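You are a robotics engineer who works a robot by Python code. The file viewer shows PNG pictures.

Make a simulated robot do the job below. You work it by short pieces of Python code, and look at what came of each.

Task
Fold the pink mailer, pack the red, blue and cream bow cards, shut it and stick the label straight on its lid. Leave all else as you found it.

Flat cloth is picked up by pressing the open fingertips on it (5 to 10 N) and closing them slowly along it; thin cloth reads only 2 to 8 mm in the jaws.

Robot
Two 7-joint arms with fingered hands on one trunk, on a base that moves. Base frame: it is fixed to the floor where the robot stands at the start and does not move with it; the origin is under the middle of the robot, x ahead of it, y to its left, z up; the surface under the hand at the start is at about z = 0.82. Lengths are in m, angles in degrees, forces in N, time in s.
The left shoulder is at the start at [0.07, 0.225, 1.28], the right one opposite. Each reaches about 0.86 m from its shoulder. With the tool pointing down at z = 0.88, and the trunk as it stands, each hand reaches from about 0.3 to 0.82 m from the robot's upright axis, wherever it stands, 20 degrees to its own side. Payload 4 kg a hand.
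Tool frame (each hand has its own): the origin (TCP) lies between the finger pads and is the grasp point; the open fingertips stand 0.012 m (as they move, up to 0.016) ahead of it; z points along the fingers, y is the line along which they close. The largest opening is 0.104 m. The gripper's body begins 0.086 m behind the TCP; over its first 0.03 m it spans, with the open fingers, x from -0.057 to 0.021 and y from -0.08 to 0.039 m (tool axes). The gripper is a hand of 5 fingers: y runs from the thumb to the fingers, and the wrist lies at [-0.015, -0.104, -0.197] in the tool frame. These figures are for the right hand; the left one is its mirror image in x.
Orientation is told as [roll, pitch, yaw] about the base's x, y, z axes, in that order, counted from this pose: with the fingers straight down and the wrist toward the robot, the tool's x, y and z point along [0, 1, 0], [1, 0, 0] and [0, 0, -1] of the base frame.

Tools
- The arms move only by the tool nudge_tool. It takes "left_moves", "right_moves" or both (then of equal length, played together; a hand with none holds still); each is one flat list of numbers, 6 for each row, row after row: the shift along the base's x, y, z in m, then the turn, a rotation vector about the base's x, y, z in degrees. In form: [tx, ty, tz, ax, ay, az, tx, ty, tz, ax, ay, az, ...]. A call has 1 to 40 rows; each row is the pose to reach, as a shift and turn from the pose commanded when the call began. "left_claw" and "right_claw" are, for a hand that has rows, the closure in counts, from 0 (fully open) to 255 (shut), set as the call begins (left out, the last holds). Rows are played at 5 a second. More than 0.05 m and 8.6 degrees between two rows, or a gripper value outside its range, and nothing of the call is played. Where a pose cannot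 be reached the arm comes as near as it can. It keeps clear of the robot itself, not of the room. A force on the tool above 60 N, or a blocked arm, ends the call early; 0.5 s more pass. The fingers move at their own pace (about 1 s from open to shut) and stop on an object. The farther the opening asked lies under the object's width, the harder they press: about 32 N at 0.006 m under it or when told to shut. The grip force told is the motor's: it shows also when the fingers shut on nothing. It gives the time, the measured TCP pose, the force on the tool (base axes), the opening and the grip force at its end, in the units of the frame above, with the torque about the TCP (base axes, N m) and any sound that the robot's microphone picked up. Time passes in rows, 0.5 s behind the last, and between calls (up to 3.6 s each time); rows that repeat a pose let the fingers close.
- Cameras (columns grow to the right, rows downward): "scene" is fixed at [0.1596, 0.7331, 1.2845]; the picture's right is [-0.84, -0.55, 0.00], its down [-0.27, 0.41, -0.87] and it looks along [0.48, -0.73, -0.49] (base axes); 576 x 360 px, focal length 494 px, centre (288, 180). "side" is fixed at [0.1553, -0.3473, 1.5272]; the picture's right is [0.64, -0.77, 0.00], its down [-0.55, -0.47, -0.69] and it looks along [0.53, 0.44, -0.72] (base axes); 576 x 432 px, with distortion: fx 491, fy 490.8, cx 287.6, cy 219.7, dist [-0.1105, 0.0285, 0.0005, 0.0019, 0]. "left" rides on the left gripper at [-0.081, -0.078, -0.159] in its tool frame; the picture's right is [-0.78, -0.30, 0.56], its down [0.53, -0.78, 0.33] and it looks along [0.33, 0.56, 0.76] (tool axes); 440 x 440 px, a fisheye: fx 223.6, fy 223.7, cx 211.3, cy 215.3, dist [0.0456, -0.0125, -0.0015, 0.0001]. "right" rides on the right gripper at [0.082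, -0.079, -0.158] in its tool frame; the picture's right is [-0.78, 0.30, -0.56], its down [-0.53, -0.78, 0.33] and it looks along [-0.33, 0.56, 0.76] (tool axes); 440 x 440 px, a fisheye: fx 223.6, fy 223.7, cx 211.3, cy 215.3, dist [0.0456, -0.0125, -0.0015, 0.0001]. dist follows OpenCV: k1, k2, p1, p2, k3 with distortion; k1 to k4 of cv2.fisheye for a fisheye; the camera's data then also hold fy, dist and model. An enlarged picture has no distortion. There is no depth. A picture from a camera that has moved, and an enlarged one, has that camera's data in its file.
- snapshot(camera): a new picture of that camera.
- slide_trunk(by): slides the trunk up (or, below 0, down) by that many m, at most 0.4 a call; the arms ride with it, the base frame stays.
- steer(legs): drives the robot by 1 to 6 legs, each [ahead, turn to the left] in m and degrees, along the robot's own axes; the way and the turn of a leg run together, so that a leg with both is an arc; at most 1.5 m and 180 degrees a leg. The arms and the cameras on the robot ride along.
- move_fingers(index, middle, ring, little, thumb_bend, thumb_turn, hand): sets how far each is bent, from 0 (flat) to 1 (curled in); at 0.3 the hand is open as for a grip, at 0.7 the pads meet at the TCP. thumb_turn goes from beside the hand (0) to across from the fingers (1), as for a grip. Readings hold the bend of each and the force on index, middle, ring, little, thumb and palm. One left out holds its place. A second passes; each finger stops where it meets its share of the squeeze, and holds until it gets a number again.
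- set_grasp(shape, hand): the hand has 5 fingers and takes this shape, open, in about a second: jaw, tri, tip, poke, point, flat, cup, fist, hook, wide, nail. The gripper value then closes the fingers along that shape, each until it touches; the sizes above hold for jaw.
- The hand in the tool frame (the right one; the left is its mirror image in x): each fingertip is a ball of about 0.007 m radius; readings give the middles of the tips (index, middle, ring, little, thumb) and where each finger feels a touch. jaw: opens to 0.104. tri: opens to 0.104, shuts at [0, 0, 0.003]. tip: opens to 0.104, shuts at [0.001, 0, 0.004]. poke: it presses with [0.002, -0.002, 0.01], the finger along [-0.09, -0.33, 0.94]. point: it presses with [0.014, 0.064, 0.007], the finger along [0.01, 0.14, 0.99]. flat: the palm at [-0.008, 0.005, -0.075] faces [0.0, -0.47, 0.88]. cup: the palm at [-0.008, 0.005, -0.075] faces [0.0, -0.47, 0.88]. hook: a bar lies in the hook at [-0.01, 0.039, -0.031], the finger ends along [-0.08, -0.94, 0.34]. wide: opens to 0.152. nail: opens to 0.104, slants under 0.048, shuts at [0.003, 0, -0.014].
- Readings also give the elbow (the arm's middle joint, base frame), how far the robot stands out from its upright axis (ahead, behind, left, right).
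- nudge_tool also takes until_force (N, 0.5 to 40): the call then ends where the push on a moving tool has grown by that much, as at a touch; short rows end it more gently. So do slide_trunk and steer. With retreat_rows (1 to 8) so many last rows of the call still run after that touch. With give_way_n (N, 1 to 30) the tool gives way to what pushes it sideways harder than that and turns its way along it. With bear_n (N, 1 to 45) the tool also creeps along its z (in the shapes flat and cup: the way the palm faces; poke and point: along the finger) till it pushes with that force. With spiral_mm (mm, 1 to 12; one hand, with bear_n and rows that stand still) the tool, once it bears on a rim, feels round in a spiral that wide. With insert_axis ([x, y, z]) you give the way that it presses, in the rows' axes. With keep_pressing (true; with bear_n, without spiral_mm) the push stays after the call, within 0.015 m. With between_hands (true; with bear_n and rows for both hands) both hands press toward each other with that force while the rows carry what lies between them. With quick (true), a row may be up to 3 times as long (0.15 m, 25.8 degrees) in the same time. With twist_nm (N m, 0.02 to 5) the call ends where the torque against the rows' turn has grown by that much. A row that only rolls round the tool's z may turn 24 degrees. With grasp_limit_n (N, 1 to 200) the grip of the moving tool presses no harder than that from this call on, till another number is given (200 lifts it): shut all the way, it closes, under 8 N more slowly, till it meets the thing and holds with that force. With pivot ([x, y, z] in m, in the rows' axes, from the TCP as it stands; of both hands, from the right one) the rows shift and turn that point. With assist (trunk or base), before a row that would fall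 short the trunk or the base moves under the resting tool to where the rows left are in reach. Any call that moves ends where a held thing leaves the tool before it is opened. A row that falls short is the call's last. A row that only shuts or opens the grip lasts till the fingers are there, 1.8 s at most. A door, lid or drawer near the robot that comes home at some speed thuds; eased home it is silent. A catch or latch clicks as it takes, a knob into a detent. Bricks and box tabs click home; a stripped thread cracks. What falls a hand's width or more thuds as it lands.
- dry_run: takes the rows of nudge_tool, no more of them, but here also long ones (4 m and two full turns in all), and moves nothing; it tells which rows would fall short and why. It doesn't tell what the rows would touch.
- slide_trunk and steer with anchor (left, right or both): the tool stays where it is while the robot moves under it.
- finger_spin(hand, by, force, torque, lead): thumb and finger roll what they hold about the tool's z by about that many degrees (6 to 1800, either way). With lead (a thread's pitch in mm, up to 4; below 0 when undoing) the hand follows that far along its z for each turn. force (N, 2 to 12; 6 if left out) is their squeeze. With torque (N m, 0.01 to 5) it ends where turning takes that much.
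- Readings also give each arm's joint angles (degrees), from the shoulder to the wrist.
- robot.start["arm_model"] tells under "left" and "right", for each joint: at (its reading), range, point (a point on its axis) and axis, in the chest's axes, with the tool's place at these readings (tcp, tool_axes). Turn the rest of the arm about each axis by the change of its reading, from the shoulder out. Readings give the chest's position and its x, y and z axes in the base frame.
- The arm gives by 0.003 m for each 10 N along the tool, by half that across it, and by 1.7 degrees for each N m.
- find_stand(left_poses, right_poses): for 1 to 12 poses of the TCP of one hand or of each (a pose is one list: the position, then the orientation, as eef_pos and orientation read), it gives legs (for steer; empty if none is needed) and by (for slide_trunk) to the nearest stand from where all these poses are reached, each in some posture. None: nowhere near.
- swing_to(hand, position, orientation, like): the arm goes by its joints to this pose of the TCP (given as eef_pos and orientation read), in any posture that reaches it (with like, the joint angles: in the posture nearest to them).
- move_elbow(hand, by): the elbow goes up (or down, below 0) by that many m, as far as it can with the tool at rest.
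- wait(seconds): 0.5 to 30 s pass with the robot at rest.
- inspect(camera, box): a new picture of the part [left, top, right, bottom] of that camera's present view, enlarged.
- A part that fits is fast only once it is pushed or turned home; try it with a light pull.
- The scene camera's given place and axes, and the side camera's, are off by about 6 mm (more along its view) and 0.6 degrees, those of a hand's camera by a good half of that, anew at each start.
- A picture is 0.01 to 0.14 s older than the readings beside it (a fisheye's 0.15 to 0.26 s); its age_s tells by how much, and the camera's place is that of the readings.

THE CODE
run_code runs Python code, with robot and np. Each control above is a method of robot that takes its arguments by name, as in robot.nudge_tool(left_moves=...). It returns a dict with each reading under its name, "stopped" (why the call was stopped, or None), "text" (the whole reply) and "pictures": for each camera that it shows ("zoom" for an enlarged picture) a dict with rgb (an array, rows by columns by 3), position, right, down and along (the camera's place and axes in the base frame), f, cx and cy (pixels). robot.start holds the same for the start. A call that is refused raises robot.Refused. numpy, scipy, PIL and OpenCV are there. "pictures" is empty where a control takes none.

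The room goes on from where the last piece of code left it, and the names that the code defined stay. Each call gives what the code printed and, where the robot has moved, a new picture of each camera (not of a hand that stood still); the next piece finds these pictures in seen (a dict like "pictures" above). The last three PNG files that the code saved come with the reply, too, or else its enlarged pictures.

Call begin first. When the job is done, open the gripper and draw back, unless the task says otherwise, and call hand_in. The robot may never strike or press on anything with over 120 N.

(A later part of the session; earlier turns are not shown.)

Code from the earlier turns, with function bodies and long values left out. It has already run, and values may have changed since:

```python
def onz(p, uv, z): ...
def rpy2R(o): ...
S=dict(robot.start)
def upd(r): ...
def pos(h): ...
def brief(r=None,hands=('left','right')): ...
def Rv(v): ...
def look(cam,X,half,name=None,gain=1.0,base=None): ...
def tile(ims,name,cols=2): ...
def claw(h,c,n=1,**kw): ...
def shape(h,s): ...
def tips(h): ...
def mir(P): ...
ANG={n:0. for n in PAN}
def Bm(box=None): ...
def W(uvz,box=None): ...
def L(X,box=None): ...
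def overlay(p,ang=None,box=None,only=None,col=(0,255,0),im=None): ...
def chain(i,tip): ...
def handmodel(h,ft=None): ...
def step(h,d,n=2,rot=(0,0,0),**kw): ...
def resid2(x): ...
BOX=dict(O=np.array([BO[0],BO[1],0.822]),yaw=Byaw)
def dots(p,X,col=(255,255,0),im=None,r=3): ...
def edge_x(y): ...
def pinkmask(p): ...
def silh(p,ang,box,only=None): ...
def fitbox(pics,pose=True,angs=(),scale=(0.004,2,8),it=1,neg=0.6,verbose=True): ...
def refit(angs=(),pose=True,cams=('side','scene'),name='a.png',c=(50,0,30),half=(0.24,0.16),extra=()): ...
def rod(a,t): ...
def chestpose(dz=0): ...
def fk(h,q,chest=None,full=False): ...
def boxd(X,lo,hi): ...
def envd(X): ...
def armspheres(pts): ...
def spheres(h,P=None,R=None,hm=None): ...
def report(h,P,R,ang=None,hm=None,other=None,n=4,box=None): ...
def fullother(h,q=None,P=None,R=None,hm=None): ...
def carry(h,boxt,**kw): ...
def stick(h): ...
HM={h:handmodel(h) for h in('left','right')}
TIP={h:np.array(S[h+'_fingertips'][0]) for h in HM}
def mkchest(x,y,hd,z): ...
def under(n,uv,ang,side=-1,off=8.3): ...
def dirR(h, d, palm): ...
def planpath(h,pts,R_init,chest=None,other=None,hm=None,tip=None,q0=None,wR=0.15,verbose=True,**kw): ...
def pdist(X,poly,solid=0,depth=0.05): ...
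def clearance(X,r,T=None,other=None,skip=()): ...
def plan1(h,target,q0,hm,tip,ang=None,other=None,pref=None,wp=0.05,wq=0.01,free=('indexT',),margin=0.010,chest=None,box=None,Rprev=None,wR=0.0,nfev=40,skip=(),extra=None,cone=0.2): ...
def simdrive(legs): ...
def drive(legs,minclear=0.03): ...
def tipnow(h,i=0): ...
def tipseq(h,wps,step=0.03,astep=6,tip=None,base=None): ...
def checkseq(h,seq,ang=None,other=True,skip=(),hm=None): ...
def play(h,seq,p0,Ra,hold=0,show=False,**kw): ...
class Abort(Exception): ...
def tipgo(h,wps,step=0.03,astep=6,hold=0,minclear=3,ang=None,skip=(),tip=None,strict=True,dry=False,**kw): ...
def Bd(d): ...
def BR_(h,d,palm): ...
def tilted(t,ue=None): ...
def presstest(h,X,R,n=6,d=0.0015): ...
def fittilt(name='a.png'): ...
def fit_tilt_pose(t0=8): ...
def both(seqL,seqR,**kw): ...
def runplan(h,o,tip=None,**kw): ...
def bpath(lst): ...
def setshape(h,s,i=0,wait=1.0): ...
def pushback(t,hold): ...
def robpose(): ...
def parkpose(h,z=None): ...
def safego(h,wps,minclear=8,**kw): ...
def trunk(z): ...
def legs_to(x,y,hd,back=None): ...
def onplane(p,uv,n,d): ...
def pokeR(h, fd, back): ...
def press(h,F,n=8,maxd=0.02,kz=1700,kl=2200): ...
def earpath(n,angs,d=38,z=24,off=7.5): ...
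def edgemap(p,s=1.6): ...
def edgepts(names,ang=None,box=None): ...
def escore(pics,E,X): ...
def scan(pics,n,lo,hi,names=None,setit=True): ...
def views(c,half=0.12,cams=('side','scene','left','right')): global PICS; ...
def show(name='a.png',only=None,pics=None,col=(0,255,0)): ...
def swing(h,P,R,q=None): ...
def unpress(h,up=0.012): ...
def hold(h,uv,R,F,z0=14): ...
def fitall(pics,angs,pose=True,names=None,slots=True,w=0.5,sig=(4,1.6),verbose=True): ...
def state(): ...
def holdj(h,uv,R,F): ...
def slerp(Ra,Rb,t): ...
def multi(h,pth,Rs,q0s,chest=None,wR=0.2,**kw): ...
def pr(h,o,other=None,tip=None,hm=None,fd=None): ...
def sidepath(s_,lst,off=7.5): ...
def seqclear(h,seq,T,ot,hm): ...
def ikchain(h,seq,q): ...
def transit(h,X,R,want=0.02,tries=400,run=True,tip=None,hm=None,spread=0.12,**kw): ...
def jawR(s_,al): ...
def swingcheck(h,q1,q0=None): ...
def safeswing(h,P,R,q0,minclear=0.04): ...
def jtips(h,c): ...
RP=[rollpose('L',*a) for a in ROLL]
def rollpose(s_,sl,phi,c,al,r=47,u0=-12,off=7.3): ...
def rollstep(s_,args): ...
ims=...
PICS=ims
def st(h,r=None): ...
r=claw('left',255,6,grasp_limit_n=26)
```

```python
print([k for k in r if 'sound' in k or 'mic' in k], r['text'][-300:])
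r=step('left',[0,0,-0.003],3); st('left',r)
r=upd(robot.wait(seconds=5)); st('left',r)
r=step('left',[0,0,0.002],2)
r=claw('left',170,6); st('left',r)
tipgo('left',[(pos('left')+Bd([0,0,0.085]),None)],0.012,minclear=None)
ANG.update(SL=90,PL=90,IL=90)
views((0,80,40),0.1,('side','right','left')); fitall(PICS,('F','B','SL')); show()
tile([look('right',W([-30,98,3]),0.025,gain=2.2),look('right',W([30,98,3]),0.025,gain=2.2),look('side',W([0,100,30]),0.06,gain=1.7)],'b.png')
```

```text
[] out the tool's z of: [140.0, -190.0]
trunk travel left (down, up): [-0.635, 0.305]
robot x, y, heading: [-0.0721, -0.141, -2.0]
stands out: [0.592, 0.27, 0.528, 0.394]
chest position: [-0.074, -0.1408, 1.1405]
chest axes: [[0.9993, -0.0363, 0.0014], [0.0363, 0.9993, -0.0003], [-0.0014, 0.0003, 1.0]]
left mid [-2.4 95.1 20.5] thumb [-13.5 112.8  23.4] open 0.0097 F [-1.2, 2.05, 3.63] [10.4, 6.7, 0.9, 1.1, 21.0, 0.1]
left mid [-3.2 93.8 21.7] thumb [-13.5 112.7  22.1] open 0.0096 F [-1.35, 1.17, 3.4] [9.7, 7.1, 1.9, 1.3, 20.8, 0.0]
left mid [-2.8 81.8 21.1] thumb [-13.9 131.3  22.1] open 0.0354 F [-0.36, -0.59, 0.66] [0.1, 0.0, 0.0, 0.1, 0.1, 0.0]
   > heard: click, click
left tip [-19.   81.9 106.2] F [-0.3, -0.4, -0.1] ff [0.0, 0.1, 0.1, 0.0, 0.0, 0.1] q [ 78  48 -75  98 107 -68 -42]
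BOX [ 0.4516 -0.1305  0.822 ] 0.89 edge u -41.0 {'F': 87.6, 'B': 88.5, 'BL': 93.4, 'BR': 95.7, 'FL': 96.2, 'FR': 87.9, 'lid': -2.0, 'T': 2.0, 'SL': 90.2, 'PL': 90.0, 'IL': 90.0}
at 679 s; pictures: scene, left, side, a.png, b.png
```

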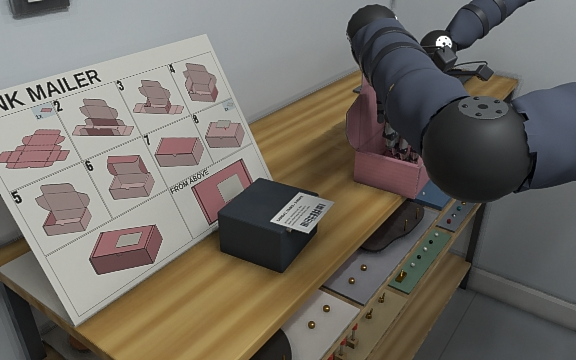

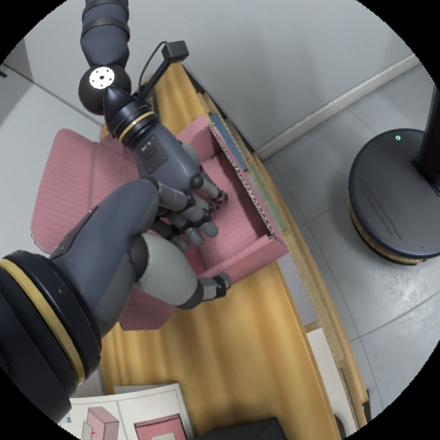

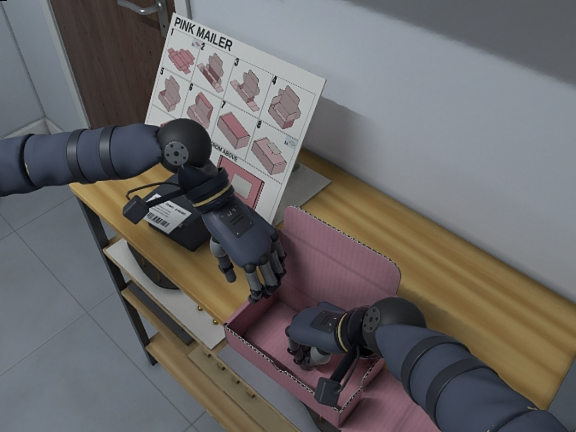

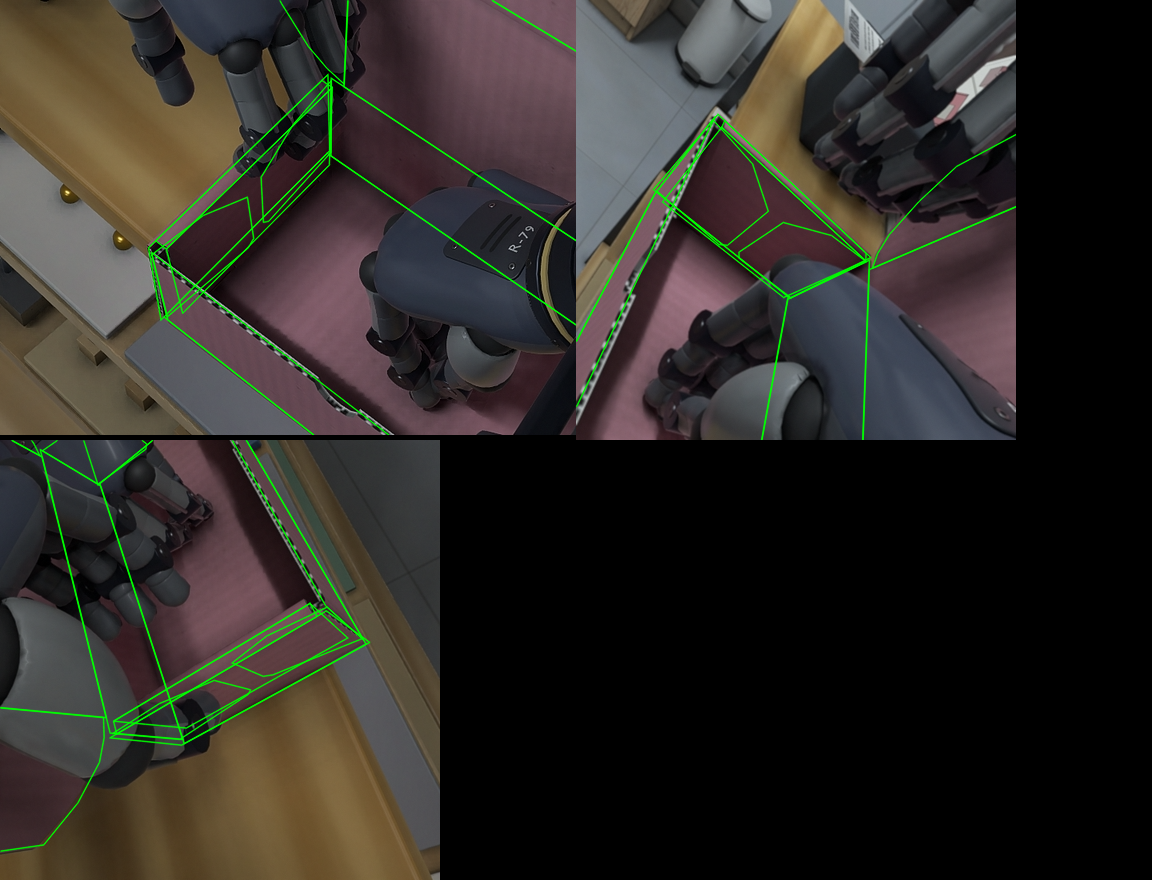

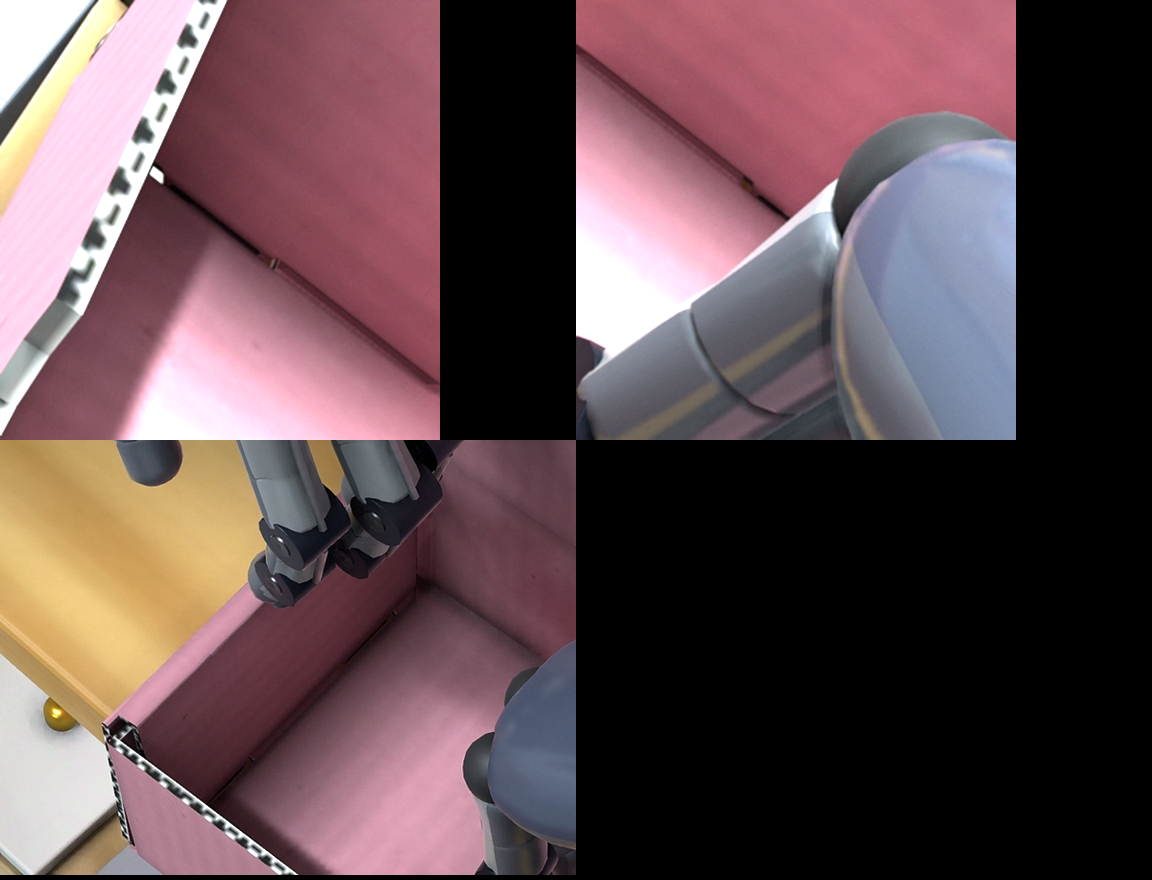

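```python
unpress('right'); tipgo('right',[(W([-10,-25,100]),None),(W([-50,-160,130]),None)],minclear=2)
R=jawR('L',0)
tipgo('left',[(W([-12,104.5,100]),R),(W([-12,104.5,42]),R)],0.015,minclear=None)
r=claw('left',255,8,grasp_limit_n=14); st('left',r)
BT=dict(O=np.array([edge_x(-0.13)+0.040,-0.13,0.822]),yaw=-4.5)
carry('left',BT)
r=claw('left',170,6); tipgo('left',[(pos('left')+Bd([0,0,0.065]),None)],0.012,minclear=None)
views((0,0,40),0.2); fitall(PICS,('F','B','FR','BR')); show()
```

```text
right tip [ -56.9 -153.1  126.5] F [-0.8, 0.7, -0.4] ff [0.0, 0.1, 0.1, 0.1, 0.0, 0.0] q [ 119   44 -127  103  -39   48  118]
left tip [-19.6  82.4  39.4] F [-0.2, 0.5, -0.7] ff [0.0, 0.1, 0.0, 0.0, 0.1, 0.0] q [ 71  48 -77  98 102 -62 -45]
left mid [-2.5 97.  39.2] thumb [-14.  116.5  39.9] open 0.003 F [-0.14, -0.06, 0.3] [8.1, 3.9, 1.7, 0.6, 14.1, 0.0]
t=688.8 stopped=None
 left p=[0.4448, -0.0249, 0.8657] o=[-0.3, 0.0, -94.3] F=[0.2, -0.2, 0.0] open=0.0033 ff=[9.0, 3.0, 1.3, 0.0, 13.5, 0.0]
   > left joints allow a turn about the tool's z of: [140.0, -190.0]
left tip [-20.1  81.2 103.8] F [0.8, -0.7, -0.3] ff [0.0, 0.0, 0.1, 0.0, 0.0, 0.0] q [ 77  46 -74  95 109 -72 -48]
BOX [ 0.4638 -0.1275  0.822 ] 2.85 edge u -53.1 {'F': 87.4, 'B': 89.0, 'BL': 93.4, 'BR': 71.8, 'FL': 96.2, 'FR': 84.3, 'lid': -2.0, 'T': 2.0, 'SL': 90.2, 'PL': 90.0, 'IL': 90.0}
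at 693 s; pictures: scene, right, left, side, a.png
```

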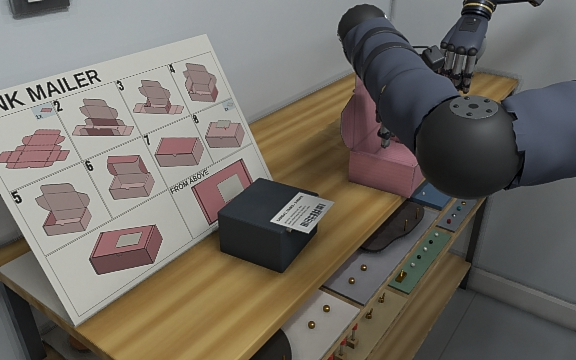

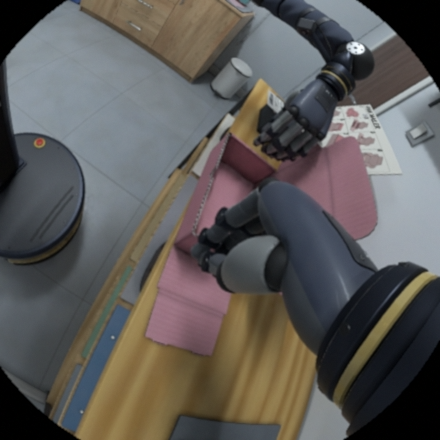

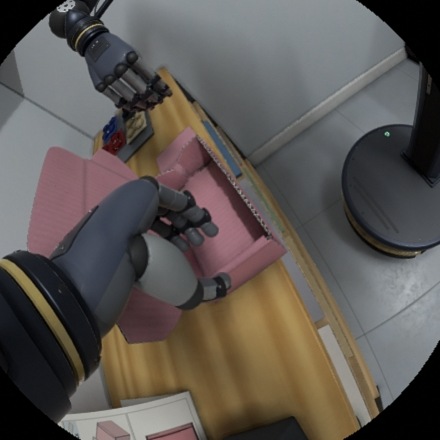

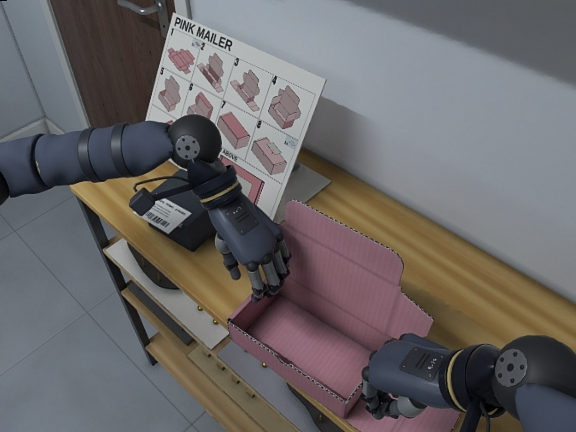

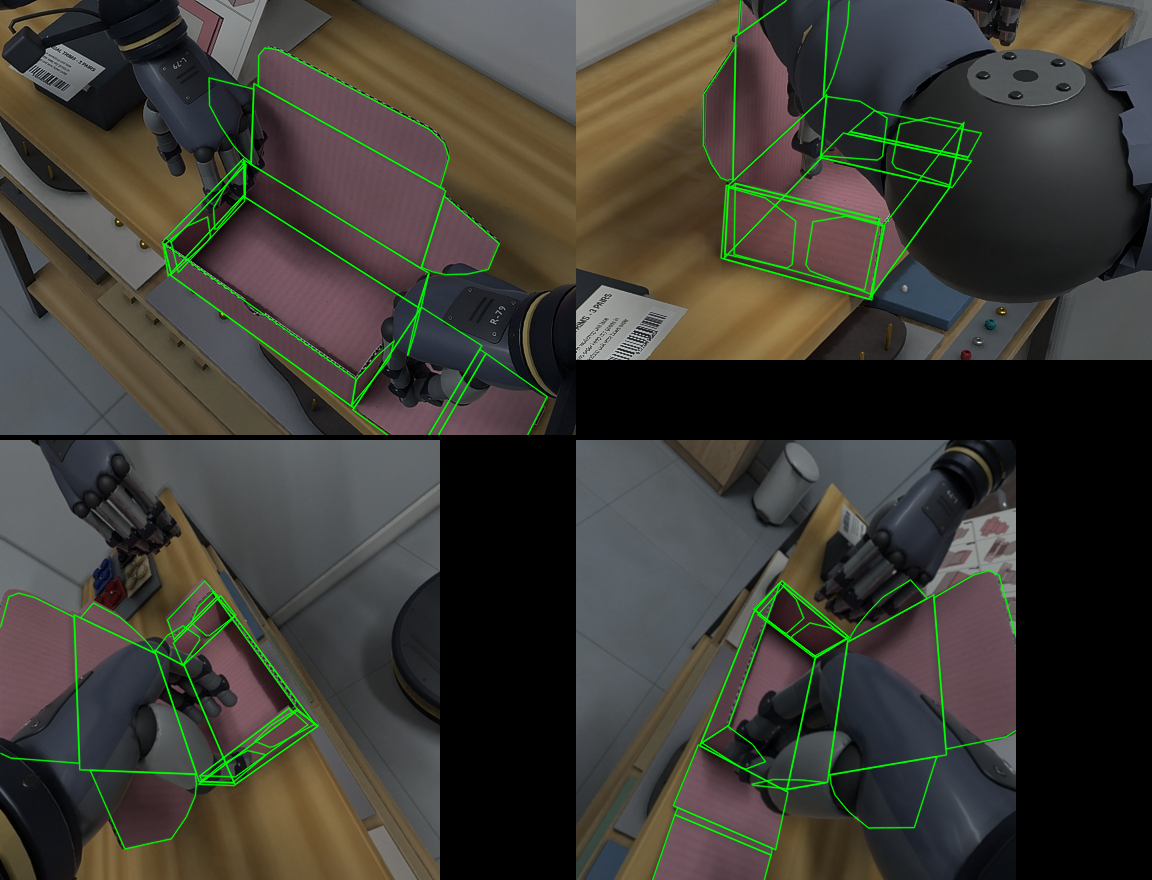

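```python
ANG.update(BR=95,FR=88)
tipgo('left',[(W([-30,150,130]),None)],minclear=2)
Rr=Bm()@Rv([0,-10,0])@rpy2R([0,0,90])
tipgo('right',[(W([-20,-55,110]),Rr),(W([-30,-55,25]),Rr)],minclear=1)
print(np.round(L(tips('right'))), report('right',W([-45,-55,25]),Rr,n=8))
tipgo('right',[(W([-63,-55,25]),Rr)],0.004,minclear=None)
tipgo('right',[(W([-45,-55,25]),Rr),(W([-40,-55,100]),Rr),(W([-70,-170,140]),Rr)],0.02,minclear=None)
BOX.update(O=BOX['O']+[-0.012,0,0],yaw=-3)
views((0,0,40),0.2); fitall(PICS,('F','B')); show()
```

```text
left tip [-40.9 127.3 126. ] F [-0.1, 0.0, 0.1] ff [0.0, 0.1, 0.1, 0.0, 0.0, 0.1] q [ 79  54 -73  99 113 -74 -50]
right tip [-37.2 -48.7  16.6] F [0.5, -0.1, 0.2] ff [0.0, 0.0, 0.1, 0.0, 0.0, 0.0] q [ 106   26 -130   98  -48   23  121]
[[-37. -49.  17.]
 [-19. -51.  21.]
 [ -3. -52.  27.]
 [  8. -48.  42.]
 [-30. -52.  22.]] index0-F -7; thumb1-F -3; indexT-F 0; thumbT-F 7; indexT-base 11; middle0-F 12; thumb0-FR 12
right tip [-69.6 -49.4  20.2] F [1.2, -0.6, -0.3] ff [0.2, 0.0, 0.0, 0.0, 0.0, 0.0] q [ 110   26 -134  106  -50   17  125]
right tip [ -74.9 -162.8  134.4] F [1.0, 0.1, 0.4] ff [0.0, 0.0, 0.0, 0.0, 0.0, 0.0] q [ 121   50 -127  110  -47   42  116]
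BOX [ 0.4378 -0.1314  0.822 ] 0.18 edge u -27.3 {'F': 87.4, 'B': 89.3, 'BL': 93.4, 'BR': 95.0, 'FL': 96.2, 'FR': 88.0, 'lid': -2.0, 'T': 2.0, 'SL': 90.2, 'PL': 90.0, 'IL': 90.0}
at 700 s; pictures: scene, right, left, side, a.png
```

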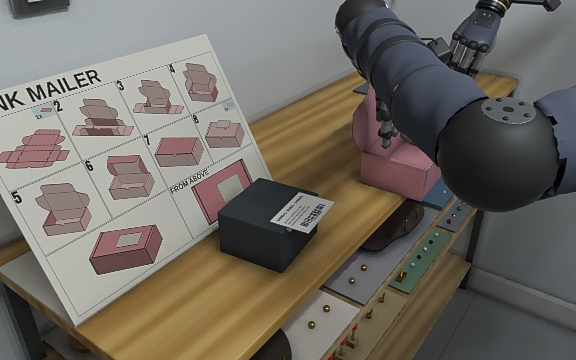

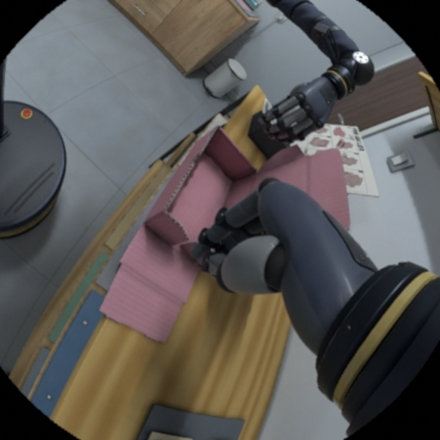

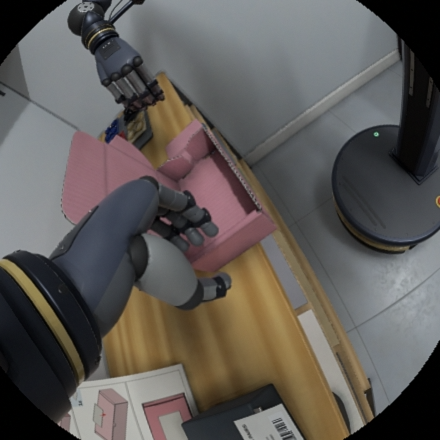

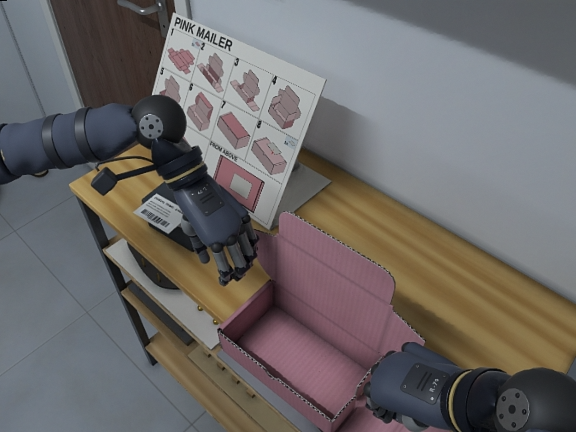

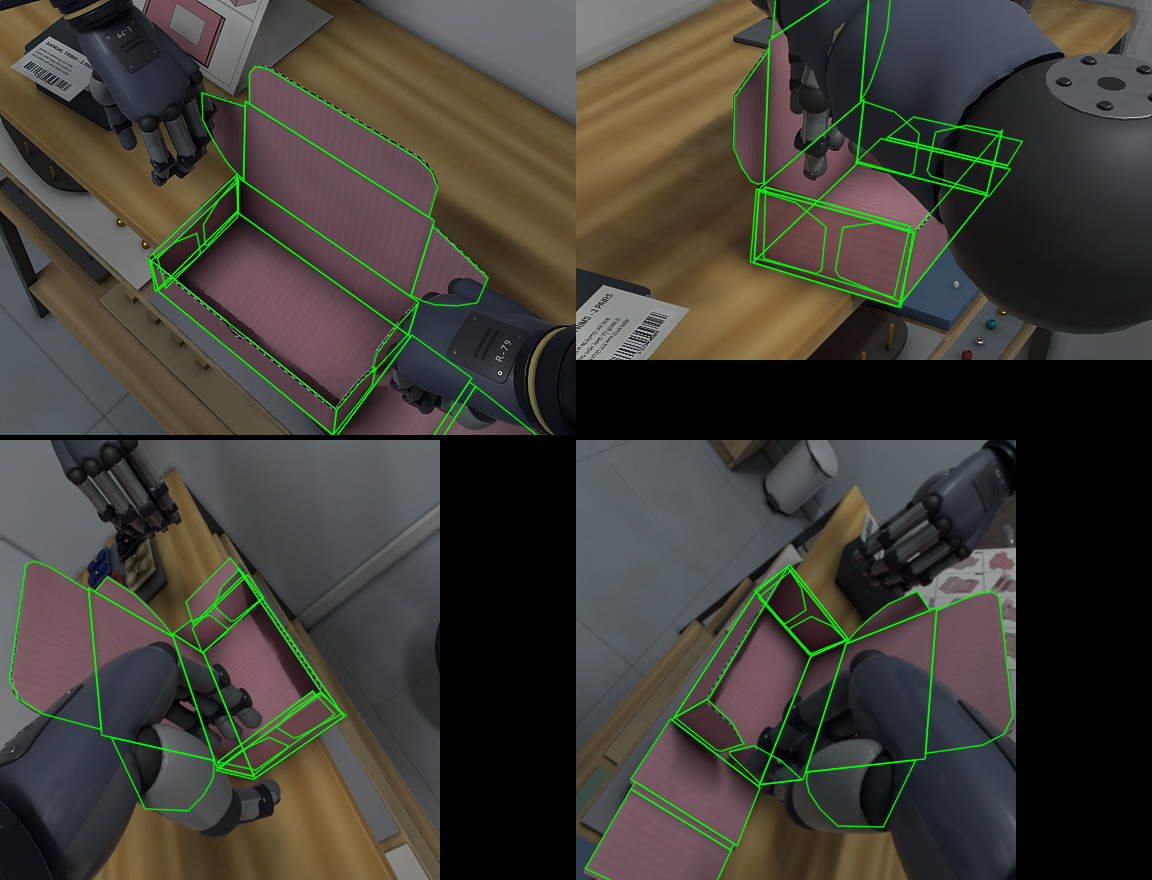

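```python
claw('left',255,8,grasp_limit_n=15); HM['left']=handmodel('left')
Rhl=Bm()@Rv([0,-5,0])@rpy2R([0,0,-90]); print(report('left',W([0,20,12]),Rhl,n=10))
holdj('left',(0,20),Rhl,18)
tipgo('right',[(W([-110,-220,120]),None)])
setshape('right','poke',wait=2.5); TIP['right']=np.array([0.002,0.001,0.0033])
OT=fullother('left')
SOLID={'SR':1,'PR':1,'IR':1}
pth=sidepath('R',[(-12,-49,52),(5,-49,52),(20,-47,52),(40,-44,52),(58,-42,51),(75,-40,50),(90,-38,50)])
os_,c=planpath('right',pth,pokeR('right',[0.77,0,0.64],[-0.4,0.92,0]),q0=[0,33,-25,75,-14,74,-68],other=OT,wR=0.1,verbose=False,cone=0.3); print(c); pr('right',os_,OT)
SOLID={}
print(S['right_joint angles'])
```

```text
indexT-base -1; indexT-table 1; thumbT-base 1; middleT-base 2; thumbT-table 3; middleT-table 4; index2-base 4; middle2-base 6; ringT-base 6; index2-table 6
left tip [-5.2 15.8 14.5] F [-0.3, 0.7, -0.3] ff [0.0, 0.0, 0.0, 0.1, 0.1, 0.0] q [ 71  37 -82  98  90 -54 -35]
left tip [-7.5 18.2  9.1] F [-0.9, -0.5, 3.6] ff [0.1, 0.1, 0.0, 0.1, 0.0, 0.1] q [ 70  37 -82  98  90 -54 -36]
left press [-6.1 17.4  8.9] [0.09, -0.35, 17.09] [27.4, 0.0, 0.1, 0.1, 0.0, 0.1] 0.0093
right tip [-113.3 -214.5  112.3] F [-0.2, -1.1, 0.0] ff [0.0, 0.1, 0.0, 0.0, 0.0, 0.0] q [ 117   69 -123  123  -60   48  120]
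right poke [[0.0016, 0.0013, 0.0032], [-0.0093, -0.0039, -0.047], [-0.0256, -0.0069, -0.055], [-0.0373, -0.0078, -0.062], [0.0058, -0.0029, -0.0409]]
7.909874536094293
{'SR': -12} [ -49 -157  -18] fing [0.77 0.   0.64] y [-0.42  0.91 -0.02] q [  3  29 -30  73 -17  74 -67] indexT-SR -1; index2-SR 3; indexT-PR 6; indexT-table 8
{'SR': 5} [ -49 -160   -3] fing [0.76 0.   0.65] y [-0.41  0.91 -0.03] q [  3  31 -29  77 -17  72 -66] indexT-SR -1; index2-SR 2; indexT-PR 6; indexT-table 8
{'SR': 20} [ -47 -159   11] fing [0.76 0.01 0.65] y [-0.39  0.92 -0.07] q [  1  33 -28  82 -18  67 -66] indexT-SR -1; index2-SR 1; indexT-PR 6; index2-PR 9
{'SR': 40} [ -44 -153   28] fing [0.75 0.12 0.66] y [-0.34  0.9  -0.28] q [  0  39 -28  94 -23  53 -65] indexT-SR -1; index2-SR 1; indexT-PR 6; index2-PR 10
{'SR': 58} [ -42 -141   39] fing [0.73 0.28 0.62] y [-0.29  0.79 -0.55] q [  3  49 -33 106 -34  34 -60] indexT-SR -1; index2-SR 1; indexT-PR 6; index2-PR 11
{'SR': 75} [ -40 -128   46] fing [0.71 0.47 0.52] y [-0.28  0.58 -0.77] q [ 17  59 -47 116 -62  22 -32] indexT-SR -1; index2-SR 1; indexT-PR 7; index2-PR 12
{'SR': 90} [ -38 -115   50] fing [0.63 0.64 0.45] y [-0.36  0.41 -0.84] q [ 27  58 -52 114 -70  33 -25] indexT-SR -1; indexT-FR 1; index2-SR 1; index2-FR 3
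[117.3, 69.1, -122.8, 123.1, -60.0, 47.6, 120.3]
at 716 s; pictures: scene, right, left, side
```

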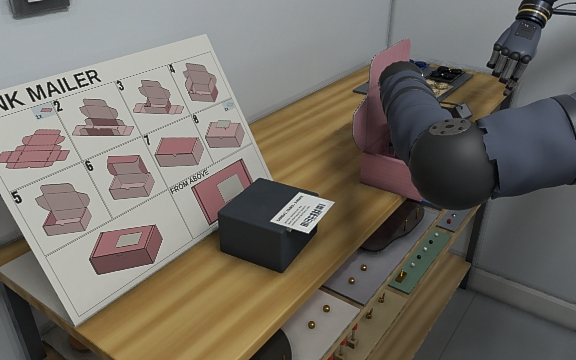

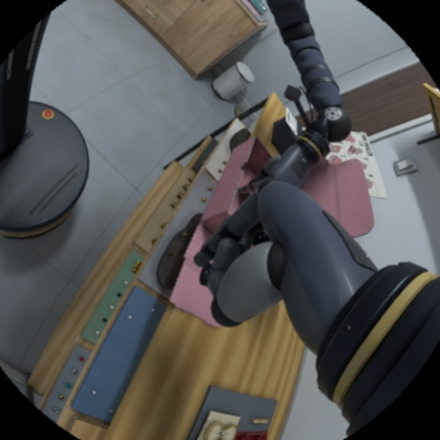

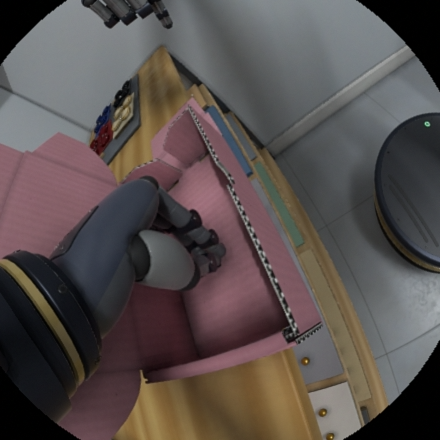

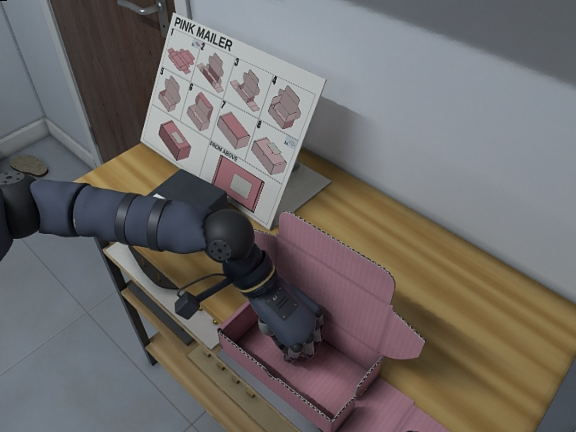

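```python
views((0,-40,40),0.15,('side','left','right')); fitall(PICS,('FR','BR'))
pth=sidepath('R',[(-12,-49,52),(5,-49,52),(20,-47,52),(40,-44,52),(58,-42,51),(75,-40,50),(90,-38,50)])
wp=[(X,o_[2]) for (X,a),o_ in zip(pth,os_)]
transit('right',W([-100,-158,-16]),wp[0][1]); print(S['right_elbow'])
tipgo('right',wp,0.012,5,minclear=None,dry=True)
```

```text
BOX [ 0.4378 -0.131   0.822 ] -0.03 edge u -27.2 {'F': 87.4, 'B': 89.3, 'BL': 93.4, 'BR': 95.1, 'FL': 96.2, 'FR': 89.6, 'lid': -2.0, 'T': 2.0, 'SL': 90.2, 'PL': 90.0, 'IL': 90.0}
right tip [-100.9 -159.7  -16.5] F [-0.1, -0.7, -0.4] ff [0.1, 0.0, 0.1, 0.0, 0.1, 0.1] q [  48   47 -119   85 -133  -84   65]
[0.1526, -0.6004, 0.9689]
every row is in reach
right fingertips at the last pose, as now bent (base frame): [[0.4, -0.246, 0.873], [0.363, -0.282, 0.876], [0.348, -0.282, 0.886], [0.336, -0.282, 0.893], [0.377, -0.283, 0.868]]
at 719 s; pictures: scene, right, side, 1263_zoom.png, 1265_zoom.png, 1267_zoom.png
```

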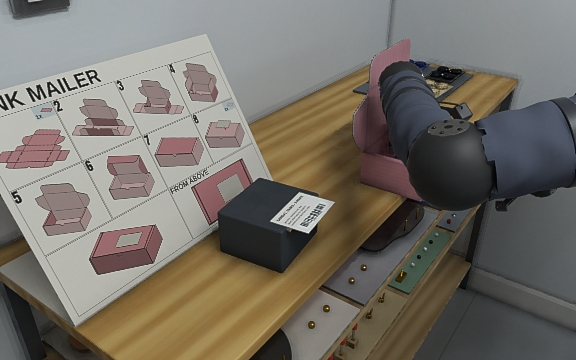

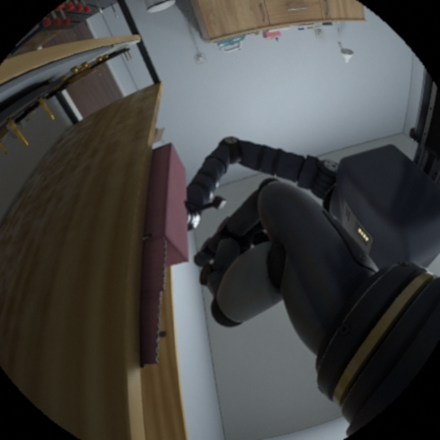

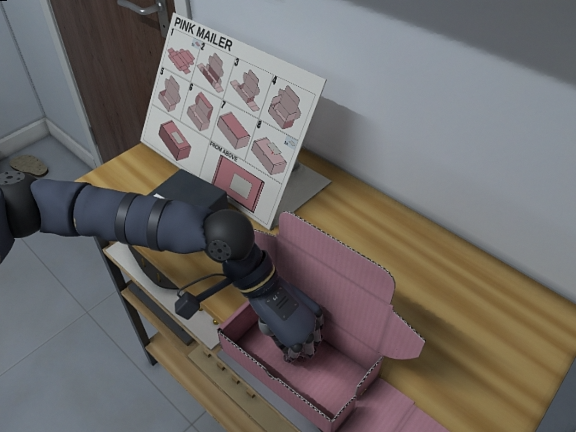

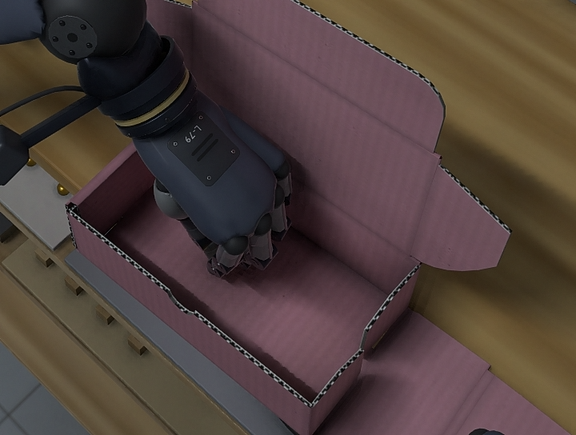

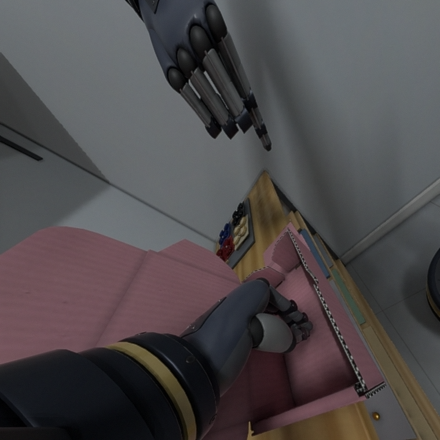

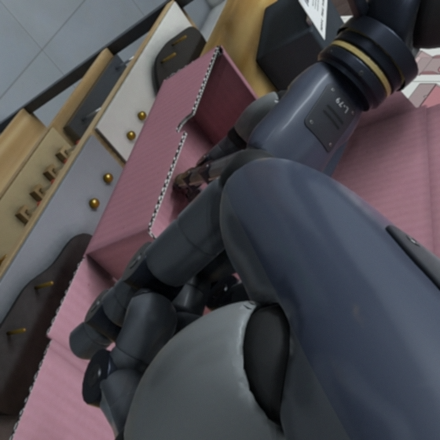

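```python
tipgo('right',wp[:1],minclear=2,step=0.012)
tipgo('right',wp[1:],0.007,4,minclear=None); brief(None,('left',))
tipgo('right',[(W([-38,-114.5,50]),wp[-1][1])],0.003,minclear=None,hold=2)
ANG['SR']=90
views((0,-100,60),0.13,('side','left')); scan(PICS,'SR',60,100,['SR','IR']); show('b.png')
upd(robot.wait(seconds=10)); print(S['right_finger forces'])
tipgo('right',[(W([-45,-140,50]),None),(W([-90,-185,70]),None)],0.01,minclear=None)
views((0,-100,60),0.13,('side','left')); scan(PICS,'SR',50,100,['SR','IR'])
```

```text
right tip [ -48.6 -156.8  -19. ] F [-0.5, 0.2, -0.1] ff [0.0, 0.0, 0.0, 0.0, 0.0, 0.0] q [  50   42 -117   76 -131  -84   72]
right tip [ -36.  -122.3   56.7] F [-0.4, -2.0, 0.3] ff [1.4, 0.0, 0.0, 0.0, 0.0, 0.0] q [  96   56 -136  116 -144  -17   67]
t=725.8 stopped=None
 left p=[0.439, -0.1126, 0.8357] o=[5.0, -0.4, -89.8] F=[0.6, 0.0, 15.4] open=0.0001 ff=[27.2, 0.0, 0.1, 0.0, 0.0, 0.0]
right tip [ -37.6 -117.6   53.1] F [1.2, -4.1, 2.1] ff [4.3, 0.0, 0.1, 0.0, 0.0, 0.0] q [  95   56 -135  115 -144  -17   66]
SR [(1.58, 90.0), (1.01, 85.5), (1.01, 81.0)]
[0.7, 0.0, 0.0, 0.0, 0.0, 0.0]
t=739.0 stopped=None
 right p=[0.3549, -0.3072, 0.8879] o=[-104.4, 56.8, 130.5] F=[-0.3, 1.0, 0.3] open=0.0 ff=[0.0, 0.0, 0.0, 0.0, 0.0, 0.0]
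   > right hand out of reach, approached as far as the arm can: row 9 (row 9: joint 3, 5 at its end (1 is at the shoulder); short by 0.006 m and 0.0 degrees)
   > right joints allow a turn about the tool's z of: [150.0, -30.0]
right tip [ -80.1 -173.8   64.5] F [-0.3, 1.0, 0.3] ff [0.0, 0.0, 0.0, 0.0, 0.0, 0.0] q [ 107   69 -148  121 -162  -23   78]
Traceback (most recent call last):
  File "code97", line 7, in <module>
    tipgo('right',[(W([-45,-140,50]),None),(W([-90,-185,70]),None)],0.01,minclear=None)
    ~~~~~^^^^^^^^^^^^^^^^^^^^^^^^^^^^^^^^^^^^^^^^^^^^^^^^^^^^^^^^^^^^^^^^^^^^^^^^^^^^^^
  File "code33", line 40, in tipgo
    if strict and bad(r) and not(kw.get('until_force') and r['stopped'] and 'as much as was asked' in r['stopped']): raise Abort(r['stopped'] or 'reach')
                                                                                                                     ^^^^^^^^^^^^^^^^^^^^^^^^^^^^^^^^^^^^
Abort: reach
at 739 s; pictures: scene, right, side, b.png
```

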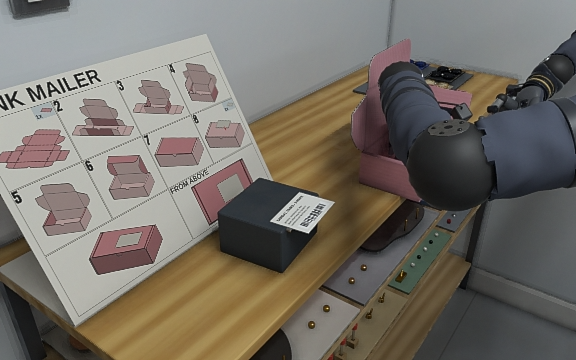

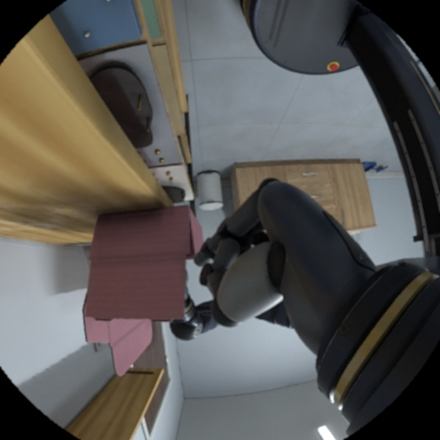

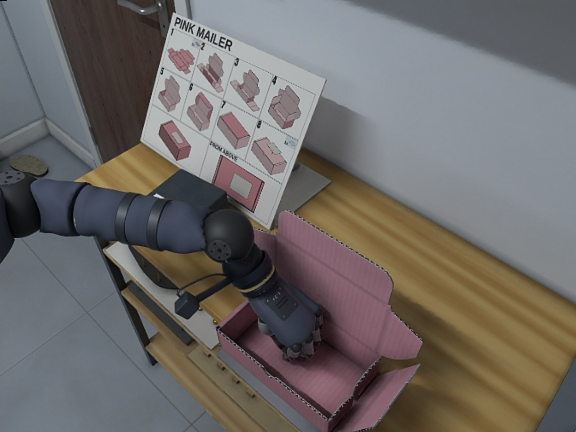

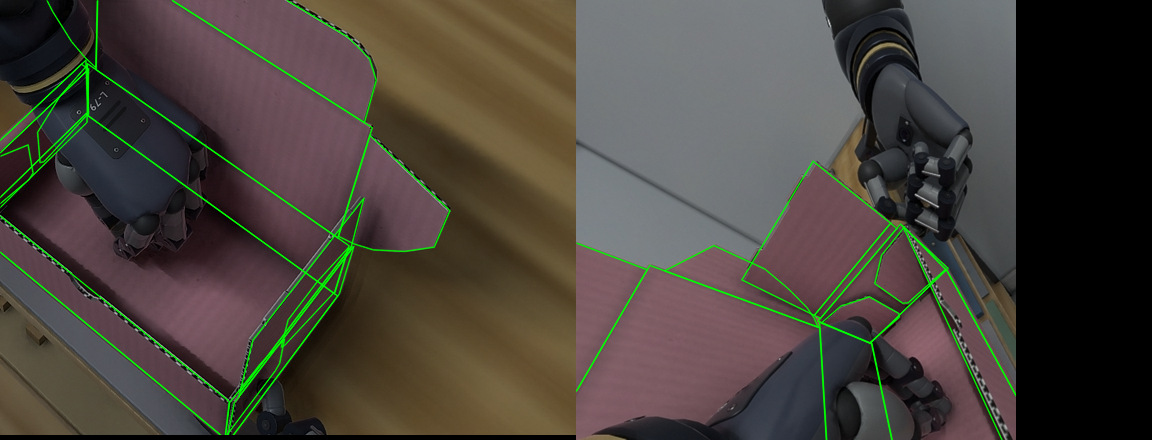

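```python
views((0,-70,60),0.15,('side','left','right')); scan(PICS,'SR',50,100,['SR','IR']); fitall(PICS,('SR','F','B','FR','BR')); show('b.png')
transit('right',W([-40,-240,130]),jawR('R',25)); print(S['right_elbow'])
shape('right','jaw'); upd(robot.wait(seconds=2)); claw('right',115,8,grasp_limit_n=14); print(S['right_fingertips'])
HM['right']=handmodel('right'); TIP['right']=np.zeros(3)
RP=[rollpose('R',*a) for a in[(55,0,115,25),(75,0,115,25),(90,0,115,25),(90,25,115,25),(90,50,115,25),(90,75,115,25),(90,100,115,25)]]
for P,R,a,ft in RP[::2]+[rollpose('R',90,180,232,0)]: print(report('right',P,R,a,handmodel('right',ft),fullother('left'),n=12))
```

```text
SR [(1.99, 67.5), (1.6, 80.0), (1.55, 82.5)]
BOX [ 0.4363 -0.1288  0.822 ] -0.6 edge u -25.7 {'F': 88.0, 'B': 89.3, 'BL': 93.4, 'BR': 96.0, 'FL': 96.2, 'FR': 90.8, 'lid': -2.0, 'T': 2.0, 'SL': 90.2, 'PL': 90.0, 'IL': 90.0, 'SR': 66.9}
  dry: right hand would fall short: row 1, 2, 3, 4, 5, 6, 7, 8, 9, 10, 11, 12, 13, 14, 15, 16, 17, 18, 19 (row 1: joint 3, 5 at its end (1 is at the shoulder); short by 0.005 m and 5.0 degrees; another posture of the arm reaches the last
Traceback (most recent call last):
  File "code98", line 2, in <module>
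    transit('right',W([-40,-240,130]),jawR('R',25)); print(S['right_elbow'])
    ~~~~~~~^^^^^^^^^^^^^^^^^^^^^^^^^^^^^^^^^^^^^^^^
  File "code80", line 40, in transit
    raise Abort('no transit (%d clear)'%len(cs))
Abort: no transit (1 clear)
at 739 s; pictures: scene, side, b.png
```

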